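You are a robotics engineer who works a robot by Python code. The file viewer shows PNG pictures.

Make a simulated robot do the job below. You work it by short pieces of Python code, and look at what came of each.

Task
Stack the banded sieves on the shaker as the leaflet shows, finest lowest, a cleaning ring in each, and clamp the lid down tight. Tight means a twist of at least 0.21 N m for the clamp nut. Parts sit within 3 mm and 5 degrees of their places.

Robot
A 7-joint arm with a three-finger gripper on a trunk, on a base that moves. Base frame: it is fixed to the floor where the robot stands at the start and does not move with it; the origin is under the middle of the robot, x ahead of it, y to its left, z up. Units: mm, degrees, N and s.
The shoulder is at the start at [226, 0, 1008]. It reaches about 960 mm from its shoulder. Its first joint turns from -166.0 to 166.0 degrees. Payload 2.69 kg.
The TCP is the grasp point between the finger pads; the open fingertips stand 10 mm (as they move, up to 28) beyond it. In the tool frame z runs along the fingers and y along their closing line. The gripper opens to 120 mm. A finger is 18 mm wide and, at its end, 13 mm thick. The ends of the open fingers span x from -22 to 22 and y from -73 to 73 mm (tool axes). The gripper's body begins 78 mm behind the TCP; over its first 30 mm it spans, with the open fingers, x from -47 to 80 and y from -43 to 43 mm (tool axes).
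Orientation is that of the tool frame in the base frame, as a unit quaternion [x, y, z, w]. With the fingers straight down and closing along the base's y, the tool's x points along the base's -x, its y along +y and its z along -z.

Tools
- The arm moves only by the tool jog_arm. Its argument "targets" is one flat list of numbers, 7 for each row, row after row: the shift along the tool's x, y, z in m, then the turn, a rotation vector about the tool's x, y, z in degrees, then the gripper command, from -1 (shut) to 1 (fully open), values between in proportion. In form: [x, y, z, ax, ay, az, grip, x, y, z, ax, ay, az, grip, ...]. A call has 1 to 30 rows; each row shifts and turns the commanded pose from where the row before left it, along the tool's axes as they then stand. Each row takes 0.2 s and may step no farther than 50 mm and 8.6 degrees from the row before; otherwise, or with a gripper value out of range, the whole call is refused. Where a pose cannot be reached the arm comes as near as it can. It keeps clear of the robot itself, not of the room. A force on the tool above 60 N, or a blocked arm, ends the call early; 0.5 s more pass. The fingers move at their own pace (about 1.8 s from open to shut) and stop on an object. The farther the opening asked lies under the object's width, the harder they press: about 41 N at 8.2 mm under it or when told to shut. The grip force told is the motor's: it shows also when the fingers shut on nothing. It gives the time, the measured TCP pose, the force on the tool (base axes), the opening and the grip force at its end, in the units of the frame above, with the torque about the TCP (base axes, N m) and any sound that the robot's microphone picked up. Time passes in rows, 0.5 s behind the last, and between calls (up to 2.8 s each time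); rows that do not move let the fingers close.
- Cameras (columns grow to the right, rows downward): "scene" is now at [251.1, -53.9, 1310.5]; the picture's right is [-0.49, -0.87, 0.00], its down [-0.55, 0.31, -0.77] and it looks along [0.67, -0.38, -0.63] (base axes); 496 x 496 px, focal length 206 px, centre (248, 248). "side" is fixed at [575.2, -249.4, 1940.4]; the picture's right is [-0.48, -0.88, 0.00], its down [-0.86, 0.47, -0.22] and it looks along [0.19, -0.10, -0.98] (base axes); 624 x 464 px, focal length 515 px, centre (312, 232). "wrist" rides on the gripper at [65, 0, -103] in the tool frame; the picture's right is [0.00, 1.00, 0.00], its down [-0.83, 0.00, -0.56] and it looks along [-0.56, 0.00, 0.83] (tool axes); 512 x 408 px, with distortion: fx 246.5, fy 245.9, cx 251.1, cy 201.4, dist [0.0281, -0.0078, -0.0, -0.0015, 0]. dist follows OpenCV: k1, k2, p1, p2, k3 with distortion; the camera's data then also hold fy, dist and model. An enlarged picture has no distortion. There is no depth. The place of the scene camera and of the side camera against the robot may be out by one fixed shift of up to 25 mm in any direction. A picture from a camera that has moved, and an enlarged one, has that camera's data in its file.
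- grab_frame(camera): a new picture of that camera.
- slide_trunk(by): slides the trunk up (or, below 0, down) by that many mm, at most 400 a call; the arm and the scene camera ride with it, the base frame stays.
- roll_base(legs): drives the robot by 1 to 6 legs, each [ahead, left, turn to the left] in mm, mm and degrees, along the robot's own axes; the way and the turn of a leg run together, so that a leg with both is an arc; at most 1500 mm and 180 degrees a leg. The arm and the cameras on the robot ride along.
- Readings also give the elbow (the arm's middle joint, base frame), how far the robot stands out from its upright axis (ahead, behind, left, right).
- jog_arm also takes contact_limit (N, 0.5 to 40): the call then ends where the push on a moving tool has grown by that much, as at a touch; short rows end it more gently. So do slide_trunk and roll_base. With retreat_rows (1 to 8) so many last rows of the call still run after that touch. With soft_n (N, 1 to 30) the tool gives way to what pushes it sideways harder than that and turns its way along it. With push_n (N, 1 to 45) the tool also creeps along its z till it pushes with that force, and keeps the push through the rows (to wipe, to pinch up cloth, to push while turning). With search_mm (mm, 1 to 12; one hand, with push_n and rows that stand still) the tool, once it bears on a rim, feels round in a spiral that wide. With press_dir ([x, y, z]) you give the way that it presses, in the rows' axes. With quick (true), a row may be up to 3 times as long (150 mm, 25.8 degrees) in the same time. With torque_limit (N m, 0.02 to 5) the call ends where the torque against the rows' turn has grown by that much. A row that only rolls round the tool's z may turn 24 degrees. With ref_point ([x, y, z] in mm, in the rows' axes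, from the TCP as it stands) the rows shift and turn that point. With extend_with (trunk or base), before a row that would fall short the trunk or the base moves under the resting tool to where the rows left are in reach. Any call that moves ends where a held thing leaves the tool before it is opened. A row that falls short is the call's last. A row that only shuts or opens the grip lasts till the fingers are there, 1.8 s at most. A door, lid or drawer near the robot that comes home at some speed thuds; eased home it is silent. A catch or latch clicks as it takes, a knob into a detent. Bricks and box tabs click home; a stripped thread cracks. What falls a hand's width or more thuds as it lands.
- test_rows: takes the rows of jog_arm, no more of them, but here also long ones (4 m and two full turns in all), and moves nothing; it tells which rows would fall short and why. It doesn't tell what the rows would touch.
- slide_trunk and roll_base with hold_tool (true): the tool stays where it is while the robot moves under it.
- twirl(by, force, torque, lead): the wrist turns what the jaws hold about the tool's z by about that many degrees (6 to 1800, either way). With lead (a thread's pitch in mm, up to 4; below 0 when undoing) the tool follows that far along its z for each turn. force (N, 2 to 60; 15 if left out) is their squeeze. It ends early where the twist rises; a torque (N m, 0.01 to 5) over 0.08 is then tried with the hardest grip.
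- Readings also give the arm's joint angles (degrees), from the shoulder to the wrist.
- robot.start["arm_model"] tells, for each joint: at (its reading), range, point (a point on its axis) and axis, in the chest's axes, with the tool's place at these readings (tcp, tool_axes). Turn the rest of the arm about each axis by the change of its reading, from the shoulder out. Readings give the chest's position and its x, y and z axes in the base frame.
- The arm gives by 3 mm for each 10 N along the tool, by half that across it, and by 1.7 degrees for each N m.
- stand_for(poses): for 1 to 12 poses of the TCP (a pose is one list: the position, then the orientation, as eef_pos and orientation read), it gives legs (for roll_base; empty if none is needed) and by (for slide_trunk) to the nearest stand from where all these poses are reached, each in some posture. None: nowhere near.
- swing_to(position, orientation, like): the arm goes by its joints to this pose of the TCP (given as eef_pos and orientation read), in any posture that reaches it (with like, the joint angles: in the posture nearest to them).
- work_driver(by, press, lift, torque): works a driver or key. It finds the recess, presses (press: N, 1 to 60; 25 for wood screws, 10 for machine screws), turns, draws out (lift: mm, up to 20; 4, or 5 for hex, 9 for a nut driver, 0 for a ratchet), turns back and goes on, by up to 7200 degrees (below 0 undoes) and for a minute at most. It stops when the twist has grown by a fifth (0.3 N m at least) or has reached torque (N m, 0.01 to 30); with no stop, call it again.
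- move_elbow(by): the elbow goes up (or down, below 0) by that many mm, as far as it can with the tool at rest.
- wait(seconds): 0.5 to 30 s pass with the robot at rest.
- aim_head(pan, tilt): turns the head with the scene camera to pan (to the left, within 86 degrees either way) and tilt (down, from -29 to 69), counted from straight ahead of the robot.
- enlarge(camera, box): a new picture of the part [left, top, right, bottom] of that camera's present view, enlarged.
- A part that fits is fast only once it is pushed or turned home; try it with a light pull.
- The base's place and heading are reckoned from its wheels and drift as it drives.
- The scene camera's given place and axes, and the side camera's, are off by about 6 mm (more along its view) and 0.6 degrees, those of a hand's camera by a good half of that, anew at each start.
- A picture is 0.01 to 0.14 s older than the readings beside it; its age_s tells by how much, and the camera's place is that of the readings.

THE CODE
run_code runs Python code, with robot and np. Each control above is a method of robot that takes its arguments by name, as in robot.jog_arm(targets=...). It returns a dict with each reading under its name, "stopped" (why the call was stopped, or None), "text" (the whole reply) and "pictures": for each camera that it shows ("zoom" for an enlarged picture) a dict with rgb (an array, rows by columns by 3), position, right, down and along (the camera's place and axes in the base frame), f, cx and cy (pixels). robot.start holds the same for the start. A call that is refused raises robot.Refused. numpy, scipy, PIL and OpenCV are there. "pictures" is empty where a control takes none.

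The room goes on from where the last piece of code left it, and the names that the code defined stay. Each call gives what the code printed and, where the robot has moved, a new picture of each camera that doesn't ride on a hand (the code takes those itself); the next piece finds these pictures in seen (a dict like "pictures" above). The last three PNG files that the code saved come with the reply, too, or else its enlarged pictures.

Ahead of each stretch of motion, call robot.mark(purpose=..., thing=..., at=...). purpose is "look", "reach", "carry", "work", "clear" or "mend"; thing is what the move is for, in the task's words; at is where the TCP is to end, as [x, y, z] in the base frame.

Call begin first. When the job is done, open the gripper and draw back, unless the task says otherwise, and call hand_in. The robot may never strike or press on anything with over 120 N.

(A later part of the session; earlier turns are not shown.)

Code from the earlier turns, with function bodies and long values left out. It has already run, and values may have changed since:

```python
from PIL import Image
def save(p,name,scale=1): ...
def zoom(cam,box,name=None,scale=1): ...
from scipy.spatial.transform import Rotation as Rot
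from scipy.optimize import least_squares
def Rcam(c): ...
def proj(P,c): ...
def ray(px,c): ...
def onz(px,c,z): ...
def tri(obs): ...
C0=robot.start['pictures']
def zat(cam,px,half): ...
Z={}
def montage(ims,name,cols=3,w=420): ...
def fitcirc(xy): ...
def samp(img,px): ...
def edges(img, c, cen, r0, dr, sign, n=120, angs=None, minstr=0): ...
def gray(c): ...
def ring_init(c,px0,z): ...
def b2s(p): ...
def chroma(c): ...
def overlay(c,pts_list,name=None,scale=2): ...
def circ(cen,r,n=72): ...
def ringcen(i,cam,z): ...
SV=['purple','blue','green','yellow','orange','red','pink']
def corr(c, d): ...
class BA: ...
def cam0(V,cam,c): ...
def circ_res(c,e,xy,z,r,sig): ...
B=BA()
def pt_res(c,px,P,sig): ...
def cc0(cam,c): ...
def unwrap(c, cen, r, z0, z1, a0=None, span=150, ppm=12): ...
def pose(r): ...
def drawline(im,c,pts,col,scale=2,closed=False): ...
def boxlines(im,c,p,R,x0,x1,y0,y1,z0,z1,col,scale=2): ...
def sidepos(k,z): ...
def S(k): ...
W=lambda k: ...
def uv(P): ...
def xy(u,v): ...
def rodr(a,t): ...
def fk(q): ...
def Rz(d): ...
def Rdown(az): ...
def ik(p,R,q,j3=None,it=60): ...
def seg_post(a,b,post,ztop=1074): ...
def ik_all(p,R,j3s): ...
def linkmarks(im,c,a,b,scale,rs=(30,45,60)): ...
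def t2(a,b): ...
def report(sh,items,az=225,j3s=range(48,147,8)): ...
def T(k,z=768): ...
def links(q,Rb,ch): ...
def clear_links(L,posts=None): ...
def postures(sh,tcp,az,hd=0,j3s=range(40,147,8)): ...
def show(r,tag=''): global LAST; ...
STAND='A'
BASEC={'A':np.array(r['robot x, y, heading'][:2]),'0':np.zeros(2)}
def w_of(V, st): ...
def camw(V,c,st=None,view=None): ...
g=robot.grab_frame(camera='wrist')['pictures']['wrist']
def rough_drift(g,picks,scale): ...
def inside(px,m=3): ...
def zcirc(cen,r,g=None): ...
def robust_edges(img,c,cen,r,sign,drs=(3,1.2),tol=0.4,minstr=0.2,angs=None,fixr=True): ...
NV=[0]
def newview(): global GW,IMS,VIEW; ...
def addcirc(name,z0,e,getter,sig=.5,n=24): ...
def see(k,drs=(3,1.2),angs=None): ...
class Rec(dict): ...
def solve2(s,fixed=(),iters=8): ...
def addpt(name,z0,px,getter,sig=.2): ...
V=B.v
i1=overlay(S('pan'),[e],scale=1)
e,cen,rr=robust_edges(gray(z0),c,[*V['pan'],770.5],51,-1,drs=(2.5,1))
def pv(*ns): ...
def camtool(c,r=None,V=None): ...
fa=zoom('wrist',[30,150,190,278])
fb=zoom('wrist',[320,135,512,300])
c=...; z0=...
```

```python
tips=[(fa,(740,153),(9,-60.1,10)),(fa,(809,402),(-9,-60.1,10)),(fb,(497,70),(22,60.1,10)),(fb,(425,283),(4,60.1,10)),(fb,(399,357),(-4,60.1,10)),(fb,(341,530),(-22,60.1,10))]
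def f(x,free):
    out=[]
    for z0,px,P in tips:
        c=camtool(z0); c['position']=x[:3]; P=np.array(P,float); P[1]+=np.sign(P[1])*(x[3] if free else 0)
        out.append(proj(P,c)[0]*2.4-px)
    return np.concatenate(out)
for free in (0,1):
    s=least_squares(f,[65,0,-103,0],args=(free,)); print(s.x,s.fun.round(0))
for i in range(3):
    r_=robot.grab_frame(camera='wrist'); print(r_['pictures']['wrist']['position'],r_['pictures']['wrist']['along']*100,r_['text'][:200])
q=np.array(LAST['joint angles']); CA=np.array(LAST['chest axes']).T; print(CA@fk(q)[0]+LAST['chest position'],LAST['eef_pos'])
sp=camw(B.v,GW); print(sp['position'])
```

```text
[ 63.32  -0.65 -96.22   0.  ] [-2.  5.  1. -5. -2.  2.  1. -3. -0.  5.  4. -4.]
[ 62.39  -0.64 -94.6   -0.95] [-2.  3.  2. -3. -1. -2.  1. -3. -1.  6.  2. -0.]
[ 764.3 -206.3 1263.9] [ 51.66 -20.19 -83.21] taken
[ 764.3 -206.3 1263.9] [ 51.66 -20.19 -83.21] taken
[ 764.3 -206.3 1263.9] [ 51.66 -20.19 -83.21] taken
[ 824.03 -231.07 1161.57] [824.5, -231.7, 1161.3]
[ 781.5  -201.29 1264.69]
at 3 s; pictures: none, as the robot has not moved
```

```python
B.pri['wrist']=(np.array([-2.3,-2.7,6.0,0,0,0]),np.array([.7,1.2,1.3,.25,.25,.25]))
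print(solve2(B,fixed=['drift0'])); pv('wrist','driftA','zr','zs','seat','pan','zp','pz','pL','pR')
def toR(P):
    R,t=w_of(B.v,STAND); return R.T@(np.array(P,float)-t)
def toW(P):
    R,t=w_of(B.v,STAND); return R@np.array(P,float)+t
def UVZ(u,v,z): return np.r_[xy(u,v),z]
def uvz(P): return np.r_[uv(P),P[2]]
def RA(az): return Rdown(az-21.3-B.v['drift'+STAND][2])   # az in table axes -> reported orientation
CUR={}
def cur():
    return pose(LAST)
def mkpath(wps,vmax=45,v0=14,v1=8,acc=14,start=None,w0=None):
    # wps: (pos reported, R or None, width or None, blend radius)
    p,R=start or cur(); w=CUR['w'] if w0 is None else w0
    Ps=[p]+[np.array(x[0],float) for x in wps]; Rs=[R]; Ws=[w]
    for x in wps: Rs.append(x[1]); Ws.append(x[2])
    dense=[Ps[0]]; marks=[0]
    for i in range(1,len(Ps)):
        if i<len(Ps)-1:
            a,b=Ps[i-1]-Ps[i],Ps[i+1]-Ps[i]; rad=wps[i-1][3] if len(wps[i-1])>3 else 40
            ra,rb=(rad,rad) if np.isscalar(rad) else rad
            la=min(ra,np.linalg.norm(dense[-1]-Ps[i])); lb=min(rb,np.linalg.norm(b)*(0.5 if i<len(Ps)-2 else 1))
            A=Ps[i]+a/np.linalg.norm(a)*la; Bp=Ps[i]+b/np.linalg.norm(b)*lb
            for k,t in enumerate(np.linspace(0,1,21)):
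                dense.append((1-t)**2*A+2*t*(1-t)*Ps[i]+t*t*Bp)
                if k==10: marks.append(len(dense)-1)
        else: dense.append(Ps[i]); marks.append(len(dense)-1)
    dense=np.array(dense); s=np.r_[0,np.cumsum(np.linalg.norm(np.diff(dense,axis=0),axis=1)+1e-9)]; sm=s[marks]; L=s[-1]
    from scipy.spatial.transform import Slerp
    if Rs[-1] is None: Rs[-1]=[x for x in Rs if x is not None][-1]
    if Ws[-1] is None: Ws[-1]=[x for x in Ws if x is not None][-1]
    ir=[i for i,x in enumerate(Rs) if x is not None]; iw=[i for i,x in enumerate(Ws) if x is not None]
    sl=Slerp(sm[ir],Rot.from_matrix([Rs[i] for i in ir]))
    ss=[0]
    while ss[-1]<L:
        x=ss[-1]; v=min(vmax,np.sqrt(v0**2+2*acc*x),np.sqrt(v1**2+acc*max(L-x-v1,0)))
        while np.degrees((sl(min(x,L)).inv()*sl(min(x+v,L))).magnitude())>8: v*=0.9
        ss.append(x+v)
    ss=np.array(ss)*L/ss[-1]; ss[-1]=L
    poses=[(np.array([np.interp(x,s,dense[:,k]) for k in range(3)]),sl(min(x,sm[ir][-1])).as_matrix(),np.interp(x,sm[iw],[Ws[i] for i in iw])) for x in ss]
    poses[0]=(p,R,w)
    return poses
def rows_of(poses):
    rows=[]
    for (p0,R0,_),(p1,R1,w) in zip(poses[:-1],poses[1:]):
        rows+= [*(R0.T@(p1-p0)/1000),*np.degrees(Rot.from_matrix(R0.T@R1).as_rotvec()),float(np.clip(w/60-1,-1,1))]
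    return [float(x) for x in rows]
def chest(r=None):
    r=r or LAST; CA=np.array(r['chest axes']).T; return CA,np.array(r['chest position'],float)
def posts_now():
    V=B.v; L=[]
    for k in ('pL','pR'): u,v=uv(V[k]); L+=[(u,v,V['pz'][0],4),(u,v,V['pz'][1],9)]
    return L+[(818,424,912,5)]
def armclear(q,r=None):
    CA,ch=chest(r); L=[(uvz(toW(a)),uvz(toW(b)),r0,r1) for a,b,r0,r1 in links(q,CA,ch)]
    return clear_links(L[:3],posts_now())
def simarm(poses,q=None,verbose=True):
    q=np.array(LAST['joint angles'] if q is None else q,float); CA,ch=chest(); out=[]
    for p,R,w in poses:
        for _ in range(3):
            q,ok=ik(CA.T@(p-ch),CA.T@R,q)
            if q[1]>123 or q[5]>114.5:
                best=None
                for d in np.arange(-8,8.1,1):
                    q2,ok=ik(CA.T@(p-ch),CA.T@R,q,j3=q[2]+d); v=max(q2[1]-123,q2[5]-114.5,0)*10+abs(d)*.1
                    if ok and(best is None or v<best[0]): best=(v,q2)
                if best: q=best[1]
            break
        e=uvz(toW(CA@fk(q)[2][3]+ch)); out.append((q.copy(),e,armclear(q)))
        if verbose: print(uvz(toW(p)).round(0),q.round(0),e.round(0),round(out[-1][2]))
    return out
CUR['w']=120
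V=B.v; PAN=np.r_[V['pan'],V['zp'][0]]
P1=mkpath([(toR(UVZ(1130,135,1130)),None,None,(200,160)),(toR(PAN+[0,0,130]),RA(225),120,60),(toR(PAN+[0,0,45]),RA(225),120)])
_=simarm(P1); print(robot.test_rows(targets=rows_of(P1))['text'])
```

```text
119.40599205572292
wrist [-2.3  -2.74  5.81 -0.26 -0.2  -0.23] [0.7  1.19 1.29 0.03 0.1  0.15]
driftA [16.73  3.28  0.34] [0.97 1.22 0.04]
zr [748.66] [1.78]
zs [765.65] [1.76]
seat [ 895.79 -208.54  820.06   56.03] [1.65 1.59 1.67 0.14]
pan [1195.08 -311.36] [2.3  2.49]
zp [765.22] [1.93]
pz [1066.64 1042.08] [1.38 1.4 ]
pL [ 924.39 -135.72] [1.71 1.68]
pR [ 867.53 -281.74] [1.61 1.51]
[ 868.   96. 1161.] [-26. 123.  54.  97.  48. 115.  88.] [ 852.  412. 1222.] 167
[ 882.   98. 1160.] [-26. 123.  55.  96.  50. 115.  89.] [ 853.  413. 1219.] 166
[ 905.  101. 1157.] [-27. 123.  58.  93.  51. 115.  91.] [ 850.  416. 1222.] 169
[ 940.  107. 1153.] [-26. 123.  61.  89.  54. 115.  94.] [ 854.  414. 1218.] 167
[ 983.  113. 1146.] [-25. 123.  66.  83.  57. 114.  97.] [ 857.  409. 1216.] 167
[1026.  119. 1135.] [-23. 122.  70.  77.  61. 114.  99.] [ 865.  400. 1209.] 164
[1067.  125. 1120.] [-21. 121.  74.  71.  64. 113. 101.] [ 875.  389. 1199.] 158
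[1106.  131. 1099.] [-18. 119.  78.  65.  68. 112. 103.] [ 885.  377. 1187.] 141
[1140.  135. 1070.] [-16. 116.  81.  60.  71. 110. 104.] [ 896.  366. 1172.] 123
[1167.  138. 1035.] [-14. 113.  84.  57.  73. 107. 103.] [ 905.  359. 1154.] 110
[1185.  140.  995.] [-14. 110.  86.  56.  75. 104. 100.] [ 914.  359. 1135.] 103
[1202.  142.  954.] [-13. 107.  89.  55.  77. 101.  98.] [ 921.  356. 1114.] 97
[1217.  143.  913.] [-12. 104.  91.  53.  78.  98.  95.] [ 927.  353. 1094.] 91
[1224.  144.  878.] [-12. 101.  92.  53.  80.  95.  94.] [ 931.  353. 1076.] 89
[1226.  144.  850.] [-12.  99.  93.  54.  81.  93.  94.] [ 933.  355. 1062.] 89
[1227.  144.  829.] [-13.  98.  94.  55.  82.  91.  93.] [ 934.  357. 1053.] 84
[1227.  144.  818.] [-13.  97.  94.  55.  82.  90.  93.] [ 935.  358. 1047.] 81
[1227.  144.  810.] [-13.  96.  95.  55.  82.  90.  93.] [ 935.  358. 1043.] 78
every row is in reach
at 3 s; pictures: scene, side
```

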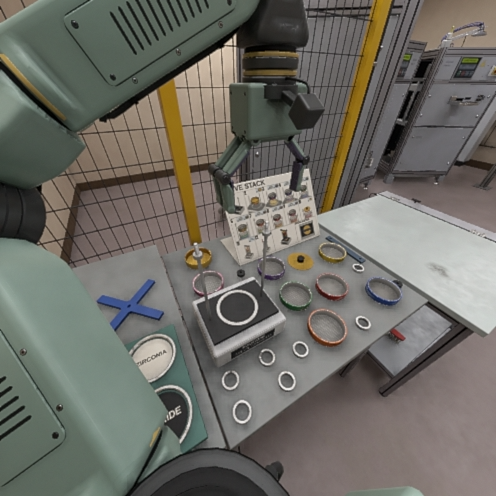

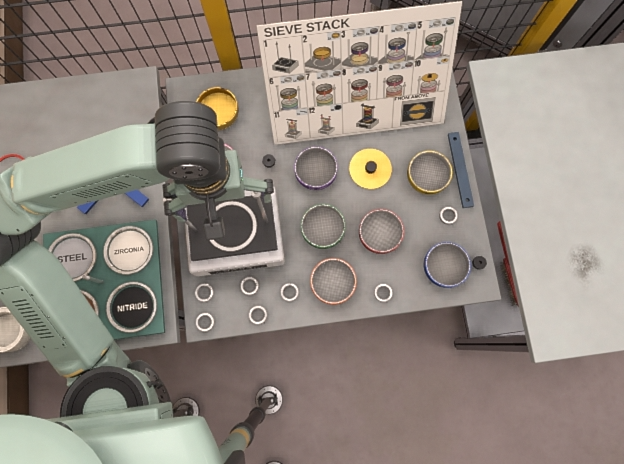

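```python
def camtcp(g):  # TCP as the wrist camera's reported pose implies (raw mount offsets)
    return g
def jog(poses,tag='',extra=None,**kw):
    rows=rows_of(poses)+(extra or [])
    r=robot.jog_arm(targets=rows,**kw); CUR['w']=(rows[-1]+1)*60
    show(r,tag); CUR['goal']=poses[-1]
    p,R=pose(r); print('  err',(p-poses[-1][0]).round(1),np.degrees(Rot.from_matrix(R@poses[-1][1].T).as_rotvec()).round(2),'rows',len(rows)//7,'armclear',round(armclear(r['joint angles'])))
    for l in r['text'].split('\n'):
        if l.split(':')[0] not in ('time','eef_pos','orientation','wrist_force','ft_torque','width','grip_force','joint angles','elbow','robot x, y, heading','stands out','chest position','chest axes','head pan, tilt','trunk travel left (down, up)'): print('  >>',l)
    return r
MOUNT=[]
def mount(g,r=None):
    r=r or LAST; p,R=pose(r); CA,ch=chest(r); pf,Rf,_,_=fk(r['joint angles']); 
    a=R.T@(g['position']-p); b=(CA@Rf).T@(g['position']-(CA@pf+ch)); MOUNT.append((a,Rcam(g)@R,b)); print('mount',a,b,np.degrees(Rot.from_matrix(MOUNT[0][1].T@MOUNT[-1][1]).as_rotvec()))
mount(C0['wrist'],robot.start); mount(GW)
P1=mkpath([(toR(UVZ(1150,137,1125)),None,None,(200,120)),(toR(PAN+[0,0,150]),RA(225),120)],v1=14)
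r=jog(P1,'toPan'); newview(); mount(GW)
def overview(name='a.png',extra=[]):
    V=B.v; c=camw(V,GW); pl=[]
    def add(P):
        q=(P-c['position'])@Rcam(c).T
        ok=(q[:,2]>20)&(np.hypot(q[:,0],q[:,1])<1.6*q[:,2])
        if ok.any(): pl.append(proj(P[ok],c))
    for k in SV+['pan']: add(circ([*V[k],V['zs'][0]],49.7,48))
    for i in range(7): add(circ([*V['ring%d'%i],V['zr'][0]],20,20))
    add(circ(V['seat'],56,48))
    for k in ('pL','pR'): add(circ([*V[k],V['pz'][1]],9,12))
    for P in extra: add(P)
    overlay(GW,[np.vstack(pl)] if pl else [],name,2.2)
overview()
```

```text
mount [  63.61    1.39 -102.68] [  64.03   -0.18 -103.47] [0. 0. 0.]
mount [  65.32    1.65 -102.6 ] [  64.68    1.1  -102.32] [-0.15 -0.21 -0.01]
toPan stop: None | t 6.3 tcp [1173.6 -320.   914.9] uv [1209.67  128.17] az 224.4 tilt [-0.34 -0.07] 
  F [-0.5, -0.2, 0.7] T [0.02, -0.02, 0.0] w 120.2 gf 0.0 
  q [-10.5, 102.6, 88.8, 49.1, 80.9, 99.1, 96.0] elbow [914. 326.] 1089.2 chest [541.6, 111.8, 1008.1] base [423.6, 156.1, -21.3]
  err [-1.9 -0.9 -0.3] [-0.07  0.34 -0.29] rows 14 armclear 78
  >> joints allow a turn about the tool's z of: [70.0, -270.0]
mount [  62.69    0.81 -100.43] [  63.61    0.73 -101.17] [-0.1   0.02 -0.04]
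at 6 s; pictures: scene, side, a.png
```

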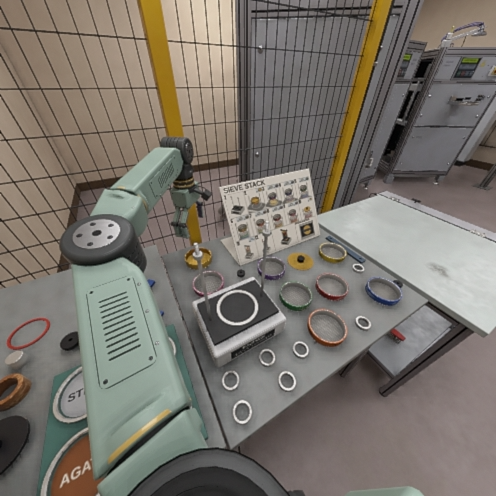

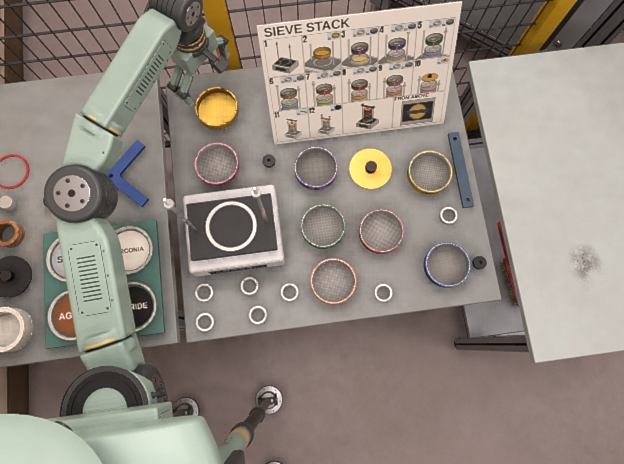

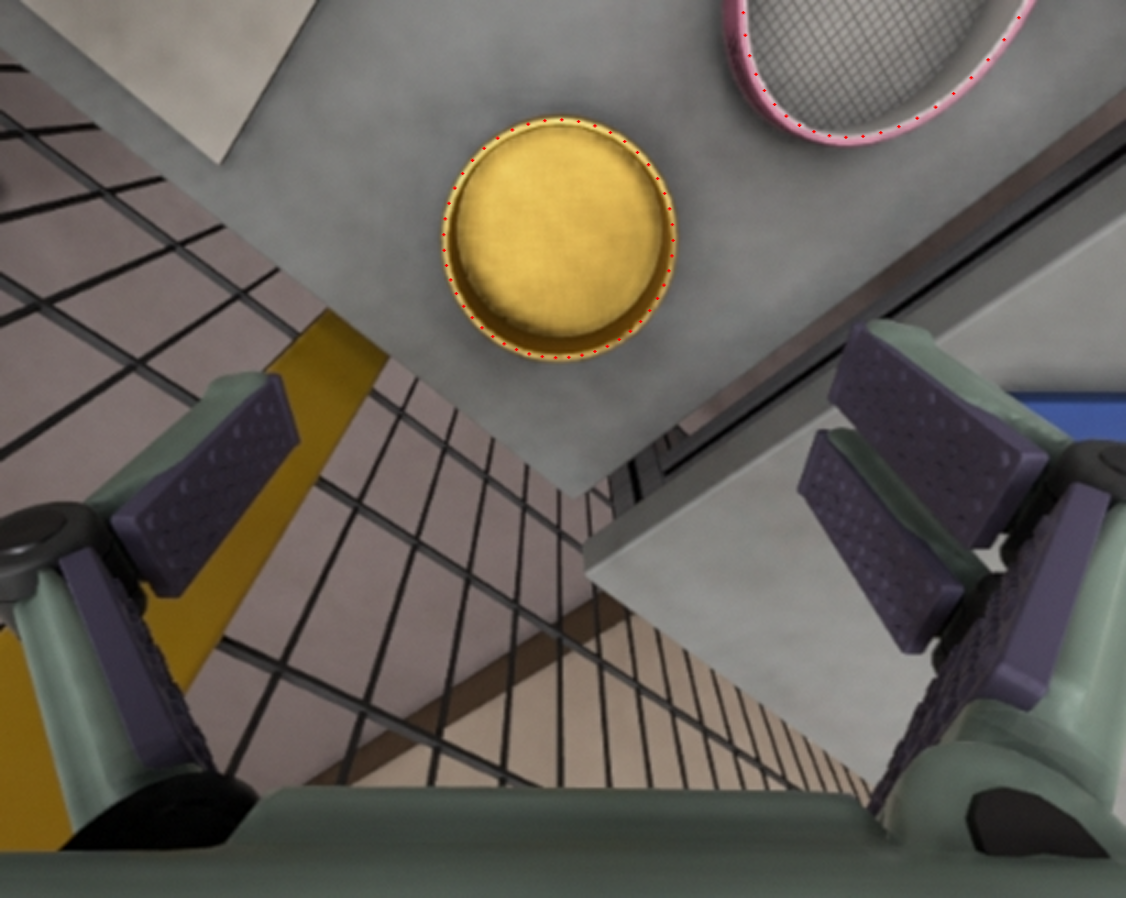

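```python
def seepan():
    V=B.v; z0=zcirc([*V['pan'],V['zp'][0]],53); c=camw(V,z0)
    e,cen,rr=robust_edges(gray(z0),c,[*V['pan'],V['zp'][0]],V['rp'][0],-1,drs=(2.,.8),fixr=False); print('pan off',cen[:2]-V['pan'],rr,len(e))
    IMS.append(overlay(z0,[e],scale=1)); return z0,e
z0,e=seepan(); see('pink')
addcirc('pan',z0,e,lambda V:(V['pan'],V['zp'][0],V['rp'][0]))
montage(IMS,'a.png',2,624)
zz=zcirc([*V['pan'],765],53); save(zz,'b.png',2.4)
```

```text
pan off [0.46 0.71] 50.75460607802909 120
pink off [0.66 0.56] r 49.48 n 53
at 6 s; pictures: a.png, b.png
```

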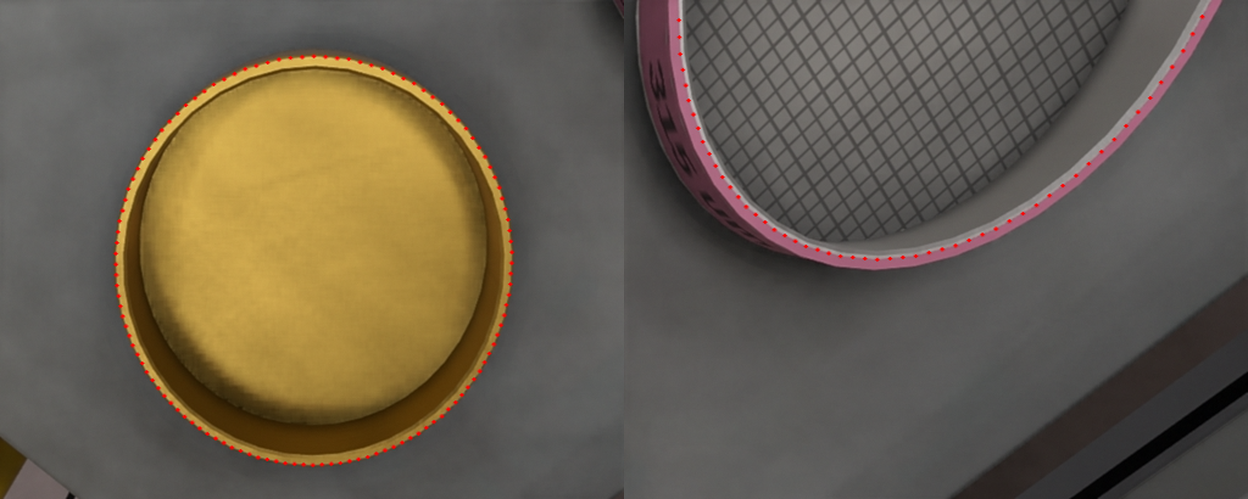

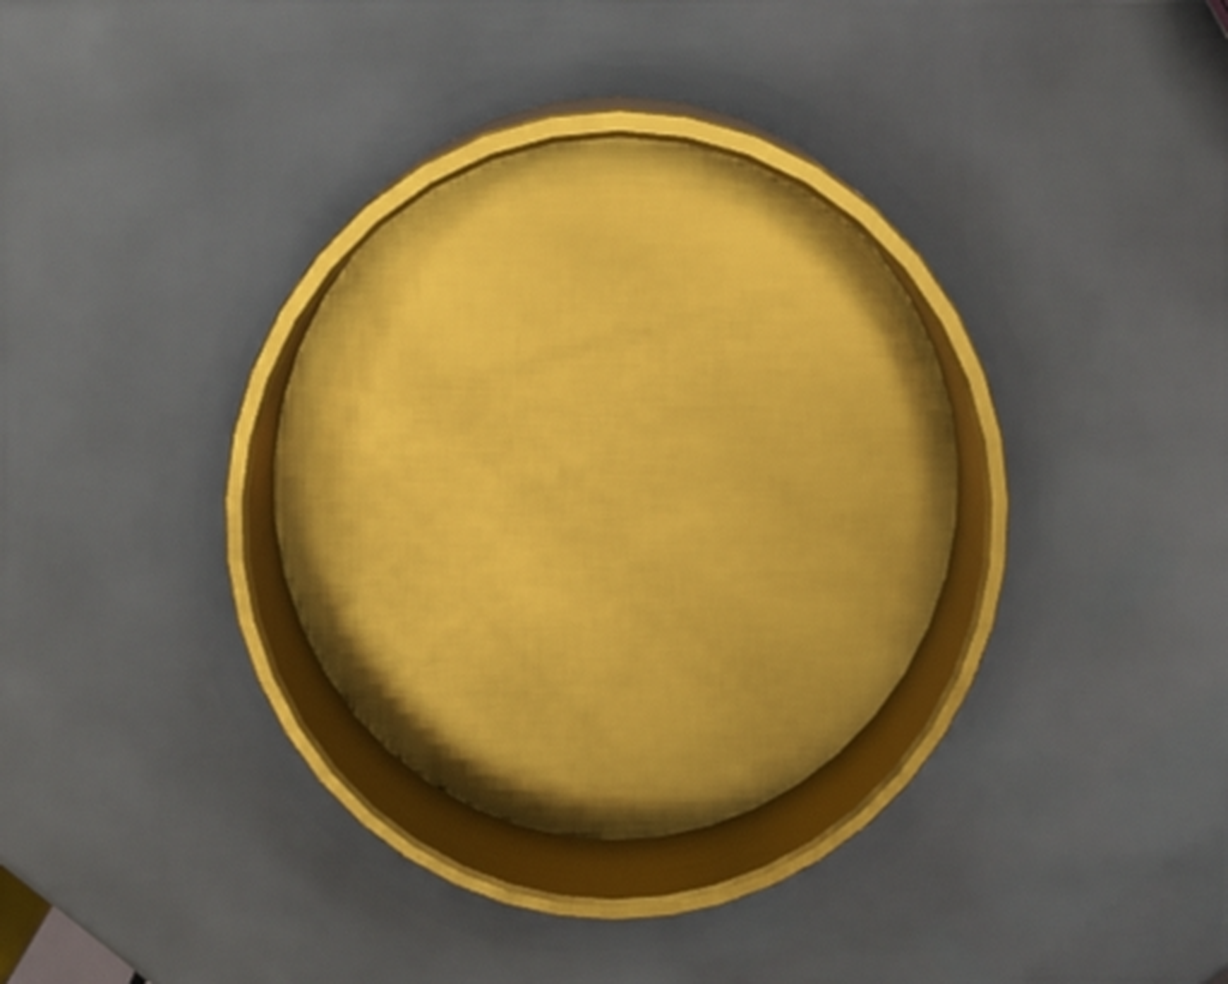

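```python
CAMT=np.array([63.3,-0.65,-96.2])
def mraw():
    a=np.mean([m[0] for m in MOUNT],0); M=Rot.from_matrix([m[1] for m in MOUNT]).mean().as_matrix(); return a,M
def pose_from_cam(g):
    a,M=mraw(); R=Rcam(g).T@M; return g['position']-R@a,R
def look():
    newview(); mount(GW); CUR['pose']=pose_from_cam(GW); CUR['for']=id(LAST); return GW
def cur():
    if CUR.get('for')!=id(LAST):
        g=robot.grab_frame(camera='wrist')['pictures']['wrist']; mount(g); CUR['g']=g; CUR['for']=id(LAST)
        CUR['pose']=pose_from_cam(g)
    return CUR['pose']
def update_prior():
    a,M=mraw(); B.pri['wrist']=(np.r_[M@(CAMT-a),0,0,0],np.array([.7,1.2,1.3,.25,.25,.25]))
def camtool(c,V=None):
    p,R=pose_from_cam(c); o=corr(c,(V or B.v)['wrist']); o['position']=R.T@(o['position']-p)
    for k in ('right','down','along'): o[k]=R.T@o[k]
    return o
CUR['pose']=pose_from_cam(GW); CUR['for']=id(LAST)
update_prior(); print(solve2(B,fixed=['drift0'])); pv('wrist','driftA','zs','pan','zp',VIEW)
V=B.v; PAN=np.r_[V['pan'],V['zp'][0]]
def grip(w,n=1): return [0,0,0,0,0,0,w/60-1]*n
robot.mark(purpose='reach',thing='pan',at=toR(PAN-[0,0,3.5]).round(1).tolist())
P2=mkpath([(toR(PAN-[0,0,3.5]),RA(225),120)],v1=5)
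r=jog(P2,'grabPan',extra=grip(120)+grip(97.5))
look(); print('cam-tcp err',cur()[0]-P2[-1][0]); save(GW,'a.png',2.2)
```

```text
121.05530150854274
wrist [-1.92 -2.8   4.84 -0.26 -0.19 -0.24] [0.62 1.05 1.21 0.02 0.07 0.1 ]
driftA [16.64  3.26  0.33] [0.72 1.05 0.04]
zs [766.3] [1.38]
pan [1194.59 -310.73] [1.26 1.53]
zp [766.05] [1.47]
view2 [-0.    0.   -0.01  0.   -0.    0.01] [0.25 0.24 0.24 0.04 0.04 0.04]
grabPan stop: None | t 9.0 tcp [1175.2 -318.6  765.4] uv [1210.66  130.06] az 224.8 tilt [0.31 0.18] 
  F [-0.5, 0.1, 2.7] T [-0.15, -0.06, -0.02] w 98.0 gf 0.5 
  q [-13.4, 91.6, 94.4, 56.3, 86.5, 87.2, 92.3] elbow [924. 349.] 1015.5 chest [541.5, 111.9, 1008.2] base [423.6, 156.1, -21.3]
  err [-0.1 -0.3  2.8] [ 0.18 -0.31  0.17] rows 9 armclear 59
  >> mean force: [-0.07, 0.0, 0.62]
  >> joints allow a turn about the tool's z of: [80.0, -260.0]
mount [  61.91    1.47 -101.69] [  62.22    0.98 -101.81] [-0.11 -0.18 -0.04]
cam-tcp err [1.12 0.29 2.6 ]
at 9 s; pictures: scene, side, a.png
```

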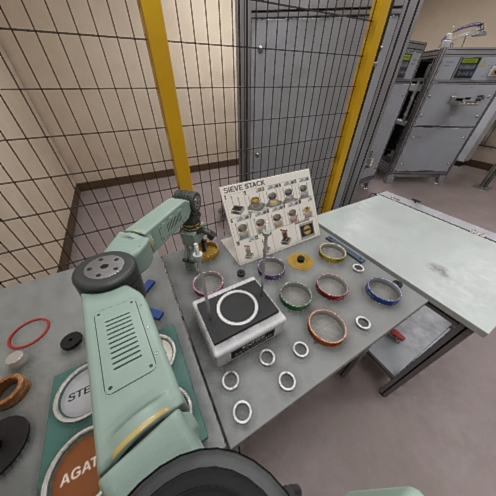

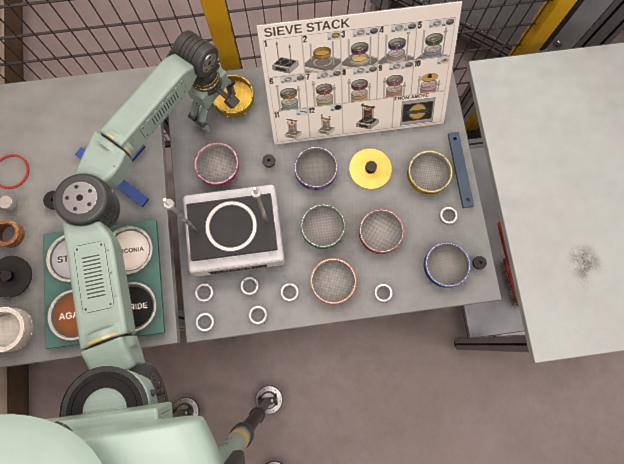

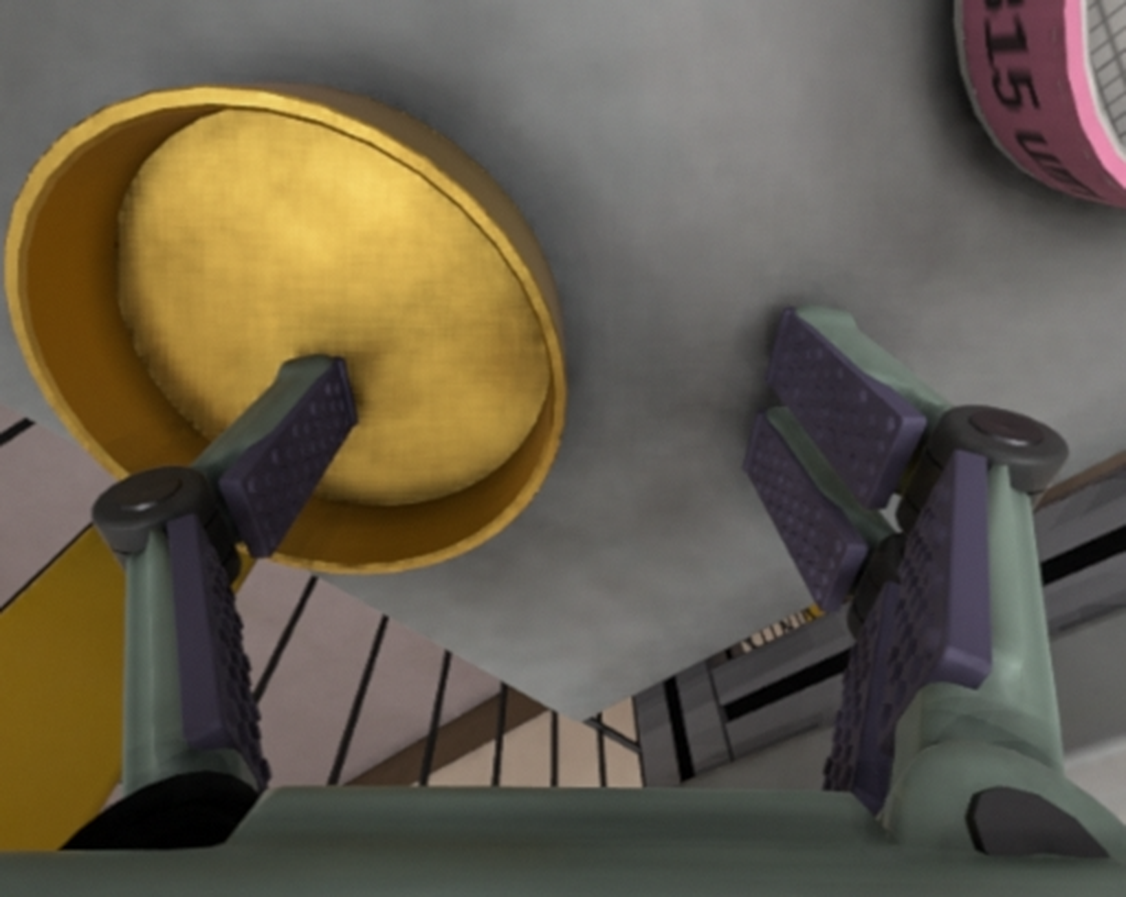

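```python
print(LAST['text'])
V=B.v; c=camw(V,GW)
px=np.array([(6,260),(190,86),(400,140),(566,380),(380,574),(60,400),(500,220)])/2.2
cc,rr,er=fitcirc(onz(px,c,V['zp'][0])[:,:2]); print(cc,rr,er,cc-V['pan'],uv(cc))
PANOLD=V['pan'].copy()
z0=zcirc([*cc,766],53); c=camw(V,z0)
e,cen,rr=robust_edges(gray(z0),c,[*cc,V['zp'][0]],50.7,-1,drs=(2.,.8),fixr=False); print(cen,rr,len(e),uv(cen))
im=overlay(z0,[e],scale=2.2)
for z,col in ((741,(255,0,0)),(744,(0,255,0)),(747,(0,0,255))): drawline(im,c,circ([*cen[:2],z],48.5),col,2.2,True)
Image.fromarray(im).save('a.png')
z1=zat('side',(228,100),50); save(z1,'b.png',1.6)
# fingertip corners now
ct=camtool(GW)
for px,x in (((345,358),9),((357,420),-9),((785,308),22),((745,465),-22)):
    d=ray(np.array(px)/2.2,ct)[0]; t=(x-ct['position'][0])/d[0]; y=np.sign(d[1])*49; t2=(y-ct['position'][1])/d[1]; print(ct['position']+t*d,ct['position']+t2*d)
```

```text
time: 9.0
eef_pos: [1175.2, -318.6, 765.4]
orientation: [-0.204, 0.979, 0.001, 0.003]
wrist_force: [-0.5, 0.1, 2.7]
mean force: [-0.07, 0.0, 0.62]
ft_torque: [-0.15, -0.06, -0.02]
width: 98.0
grip_force: 0.5
joint angles: [-13.4, 91.6, 94.4, 56.3, 86.5, 87.2, 92.3]
elbow: [987.4, -9.9, 1015.5]
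joints allow a turn about the tool's z of: [80.0, -260.0]
trunk travel left (down, up): [-585.0, 28.0]
robot x, y, heading: [423.6, 156.1, -21.3]
stands out: [927.0, 306.0, 306.0, 306.0]
chest position: [541.5, 111.9, 1008.2]
chest axes: [[0.9306, -0.3661, 0.0001], [0.3661, 0.9306, 0.0], [-0.0001, 0.0001, 1.0]]
head pan, tilt: [-29.6, 39.4]
[1207.07 -359.14] 51.58980716399744 0.1728711448173783 [ 12.48 -48.41] [1255.08  103.86]
[1207.7  -359.67  766.05] 51.236251250083996 69 [1255.86  103.6 ]
[  9.   -48.39  17.68] [  8.32 -49.    19.12]
[ -9.   -49.85  19.81] [ -7.76 -49.    17.8 ]
[22.   48.75 16.89] [21.79 49.   17.47]
[-22.    50.16  19.89] [-20.06  49.    17.24]
at 9 s; pictures: a.png, b.png
```

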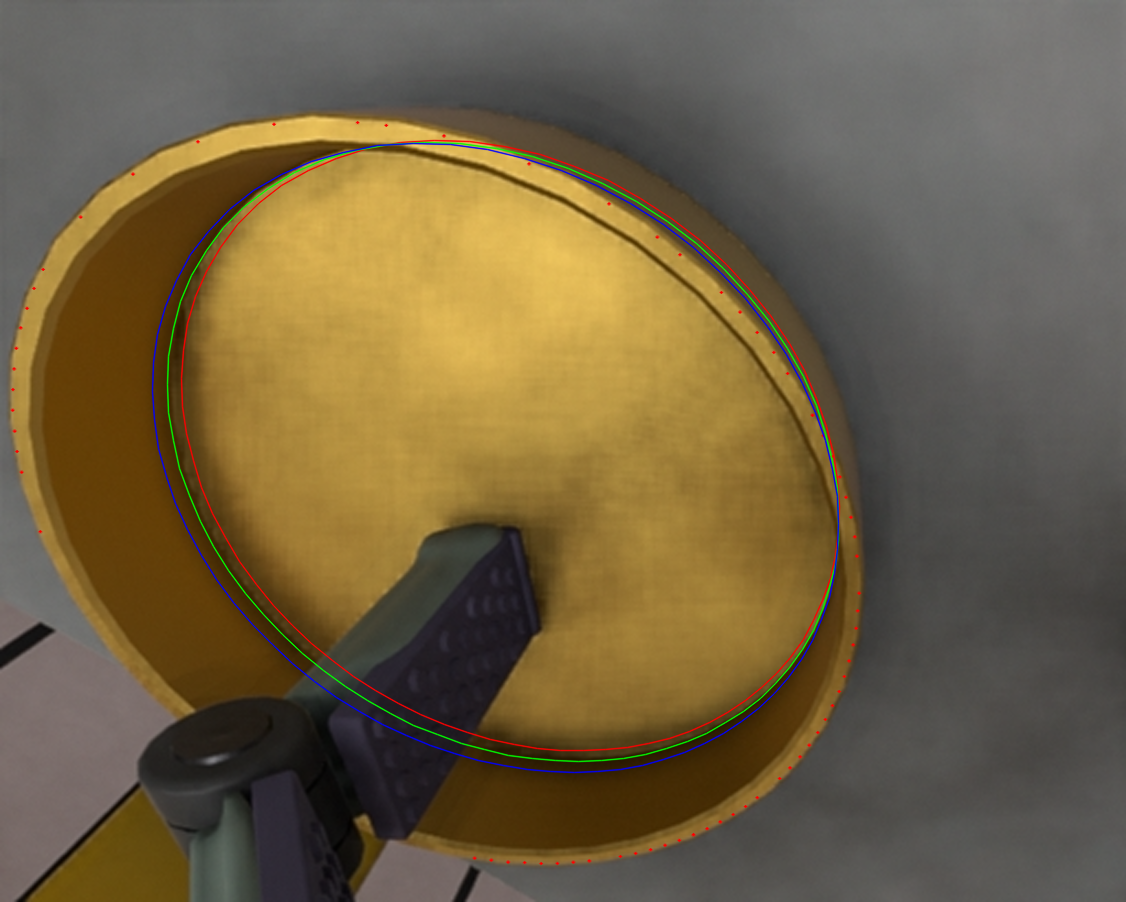

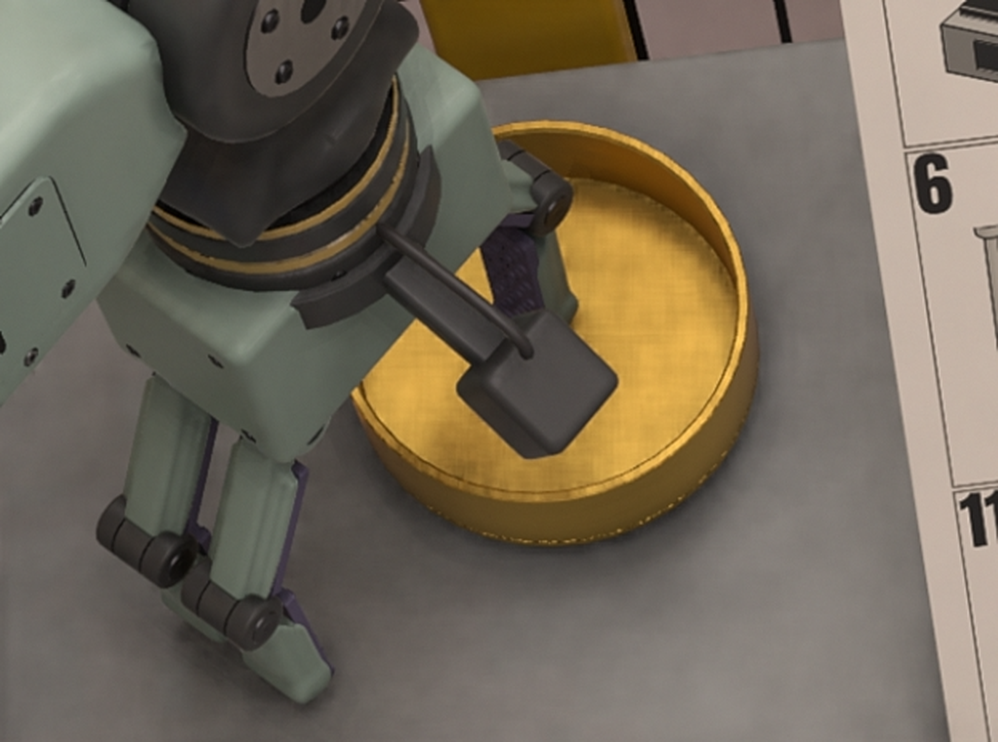

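```python
c2=camw(V,zz,'A','view2')
p2=np.array([(616,838),(275,480),(958,480),(370,727),(860,730)])/2.4
for z in (740,742,744,746,748):
    a=np.linalg.norm(onz(p2,c2,z)[:,:2]-PANOLD,axis=1)
    b=np.linalg.norm(onz(np.array([(180,380),(560,757),(290,655),(215,235),(750,703)])/2.2,c,z)[:,:2]-cc,axis=1)
    print(z,a.round(1),b.round(1))
print('rim inner',np.linalg.norm(onz(np.array([(616,133),(616,898),(244,500),(991,500)])/2.4,c2,766.05)[:,:2]-PANOLD,axis=1))
# pan's new centre: silhouette of the rim in the side picture and wrist picture
zs_=cc0('side',z1); e,cen_s,rr=robust_edges(gray(z1),zs_,[*cc,766.05],50.7,-1,drs=(2.,.8)); print(cen_s,rr,len(e))
PAN=np.r_[(cen_s[:2]+cc)/2,766.05]
p,R=cur()
P3=mkpath([(p+[0,0,42],None,118,14),(toR(PAN+[0,0,36]),RA(225),120,14),(toR(PAN-[0,0,3]),RA(225),120)],vmax=22,v0=8,v1=5,acc=8,w0=112)
_=simarm(P3); print(robot.test_rows(targets=rows_of(P3))['text'])
```

```text
740 [49.2 48.4 48.6 48.6 49.1] [49.8 51.5 55.5 50.2 49.7]
742 [48.4 48.1 48.3 47.9 48.4] [48.6 49.7 53.4 49.5 48.7]
744 [47.5 47.8 48.  47.3 47.7] [47.4 47.9 51.4 48.9 47.7]
746 [46.7 47.5 47.6 46.6 47. ] [46.3 46.1 49.3 48.3 46.8]
748 [45.9 47.2 47.3 46.  46.4] [45.1 44.4 47.3 47.7 45.9]
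rim inner [48.71 47.58 48.55 48.7 ]
[1205.75 -359.72  766.05] 50.80105449122419 87
[1227.  145.  765.] [-13.  92.  94.  56.  86.  87.  93.] [ 936.  360. 1015.] 60
[1227.  145.  773.] [-13.  92.  94.  56.  86.  88.  93.] [ 936.  360. 1019.] 62
[1227.  145.  786.] [-13.  93.  94.  56.  86.  89.  93.] [ 936.  360. 1026.] 66
[1229.  141.  804.] [-12.  94.  93.  54.  85.  90.  93.] [ 936.  353. 1034.] 73
[1241.  124.  805.] [-7. 94. 93. 46. 85. 91. 96.] [ 939.  322. 1032.] 56
[1252.  107.  800.] [-2. 93. 93. 38. 85. 91. 99.] [ 939.  288. 1028.] 23
[1255.  103.  786.] [ -0.  92.  94.  35.  86.  90. 100.] [ 938.  279. 1020.] 14
[1255.  103.  774.] [ -0.  91.  94.  35.  86.  89. 100.] [ 938.  279. 1014.] 14
[1255.  103.  768.] [ -0.  91.  94.  35.  86.  88. 100.] [ 938.  279. 1011.] 14
[1255.  103.  763.] [ -0.  91.  94.  35.  86.  88. 100.] [ 938.  279. 1009.] 14
every row is in reach
at 9 s; pictures: scene, side
```

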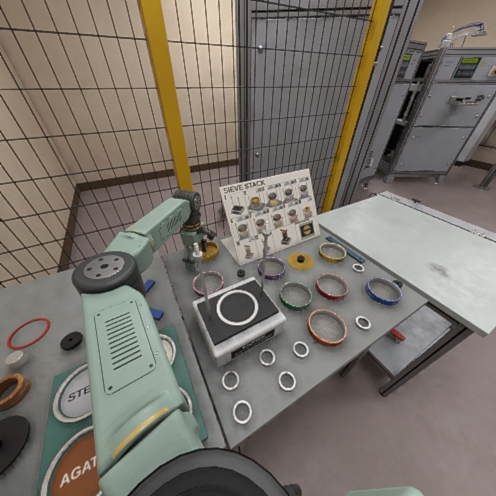

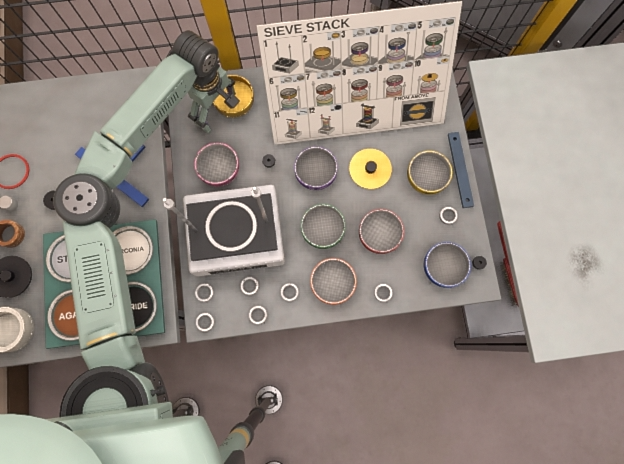

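```python
cs=cc0('side',C0['side'])
for p in [(268,400),(186,408),(275,468),(150,375),(243,430)]: print(p,[uv(onz(p,cs,z)[0]).round(0) for z in (50,150,300)])
print('base',uv(toW([423.6,156.1,0])))
a=zoom('side',[100,330,320,464]); save(a,'a.png',2)
csn=cc0('scene',C0['scene'])
print('feet',uv(onz([(191,380),(203,378),(316,361)],csn,0)))
im=Image.fromarray(C0['scene']['rgb']).crop((140,280,260,400)).resize((960,960),Image.LANCZOS); im.save('b.png')
```

```text
(268, 400) [array([465., 164.]), array([474., 155.]), array([488., 141.])]
(186, 408) [array([476., 449.]), array([485., 425.]), array([497., 388.])]
(275, 468) [array([243., 166.]), array([264., 156.]), array([295., 142.])]
(150, 375) [array([604., 566.]), array([605., 535.]), array([608., 489.])]
(243, 430) [array([378., 261.]), array([392., 246.]), array([412., 225.])]
base [352.28 308.39]
feet [[ 719.43  303.3 ]
 [ 720.12  237.19]
 [ 717.14 -429.76]]
at 9 s; pictures: a.png, b.png
```

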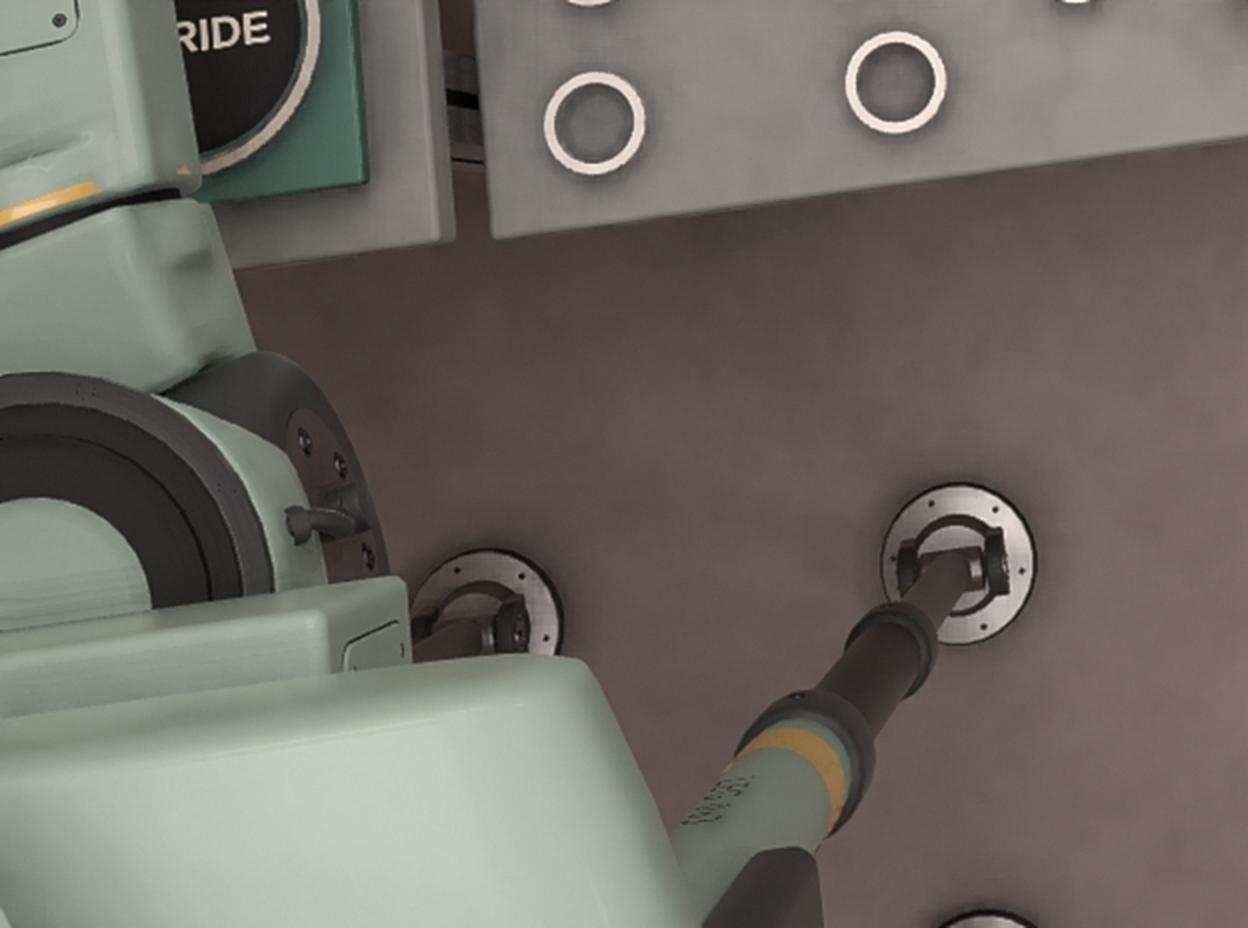

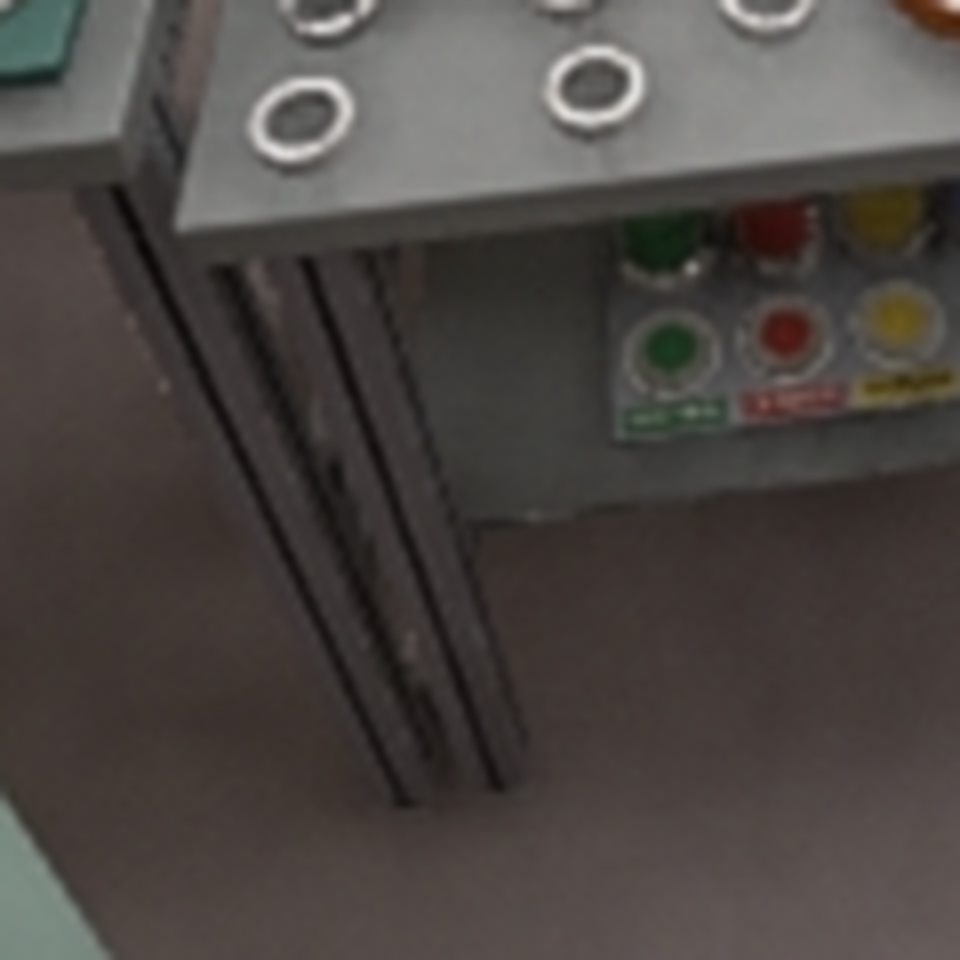

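```python
robot.mark(purpose='mend',thing='pan',at=toR(PAN).round(1).tolist())
p,R=cur()
P3=mkpath([(p+[0,0,48],RA(225),120)],vmax=22,v0=10,v1=10,acc=8,w0=110)
r=jog(P3,'lift')
r=show(robot.roll_base(legs=[[28,0,0]]),'roll28')
def newstand(name,sig=(3,3,.2)):
    global STAND
    old=STAND; c=np.array(LAST['robot x, y, heading'][:2]); R,t=w_of(B.v,old)
    d=(R@np.r_[c,0]+t)[:2]-c; BASEC[name]=c; B.var('drift'+name,[*d,B.v['drift'+old][2]],sig); STAND=name
newstand('A2'); look(); overview(extra=[circ(PAN,50.7)])
```

```text
lift stop: None | t 10.2 tcp [1176.2 -317.6  813.7] uv [1211.22  131.35] az 224.8 tilt [ 0.25 -0.07] 
  F [-0.2, 0.1, 0.4] T [-0.03, 0.0, 0.0] w 117.7 gf 0.0 
  q [-13.6, 95.2, 92.5, 56.2, 84.5, 90.7, 92.4] elbow [925. 350.] 1039.9 chest [541.5, 111.9, 1008.2] base [423.6, 156.1, -21.3]
  err [-0.2  0.4  0.5] [-0.07 -0.25  0.17] rows 4 armclear 74
  >> joints allow a turn about the tool's z of: [80.0, -270.0]
roll28 stop: None | t 11.5 tcp [1200.1 -326.3  813.1] uv [1236.65  131.93] az 224.8 tilt [-0.04 -0.36] 
  F [0.7, 0.6, 0.0] T [0.01, 0.05, 0.0] w 117.7 gf 0.0 
  q [-13.6, 95.1, 92.3, 55.9, 84.3, 90.7, 92.7] elbow [948. 349.] 1036.0 chest [566.9, 102.2, 1007.8] base [448.7, 148.1, -21.7]
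mount [  63.52    0.36 -101.8 ] [  64.46    1.22 -102.25] [ 0.05 -0.18 -0.01]
at 11 s; pictures: scene, side, a.png
```

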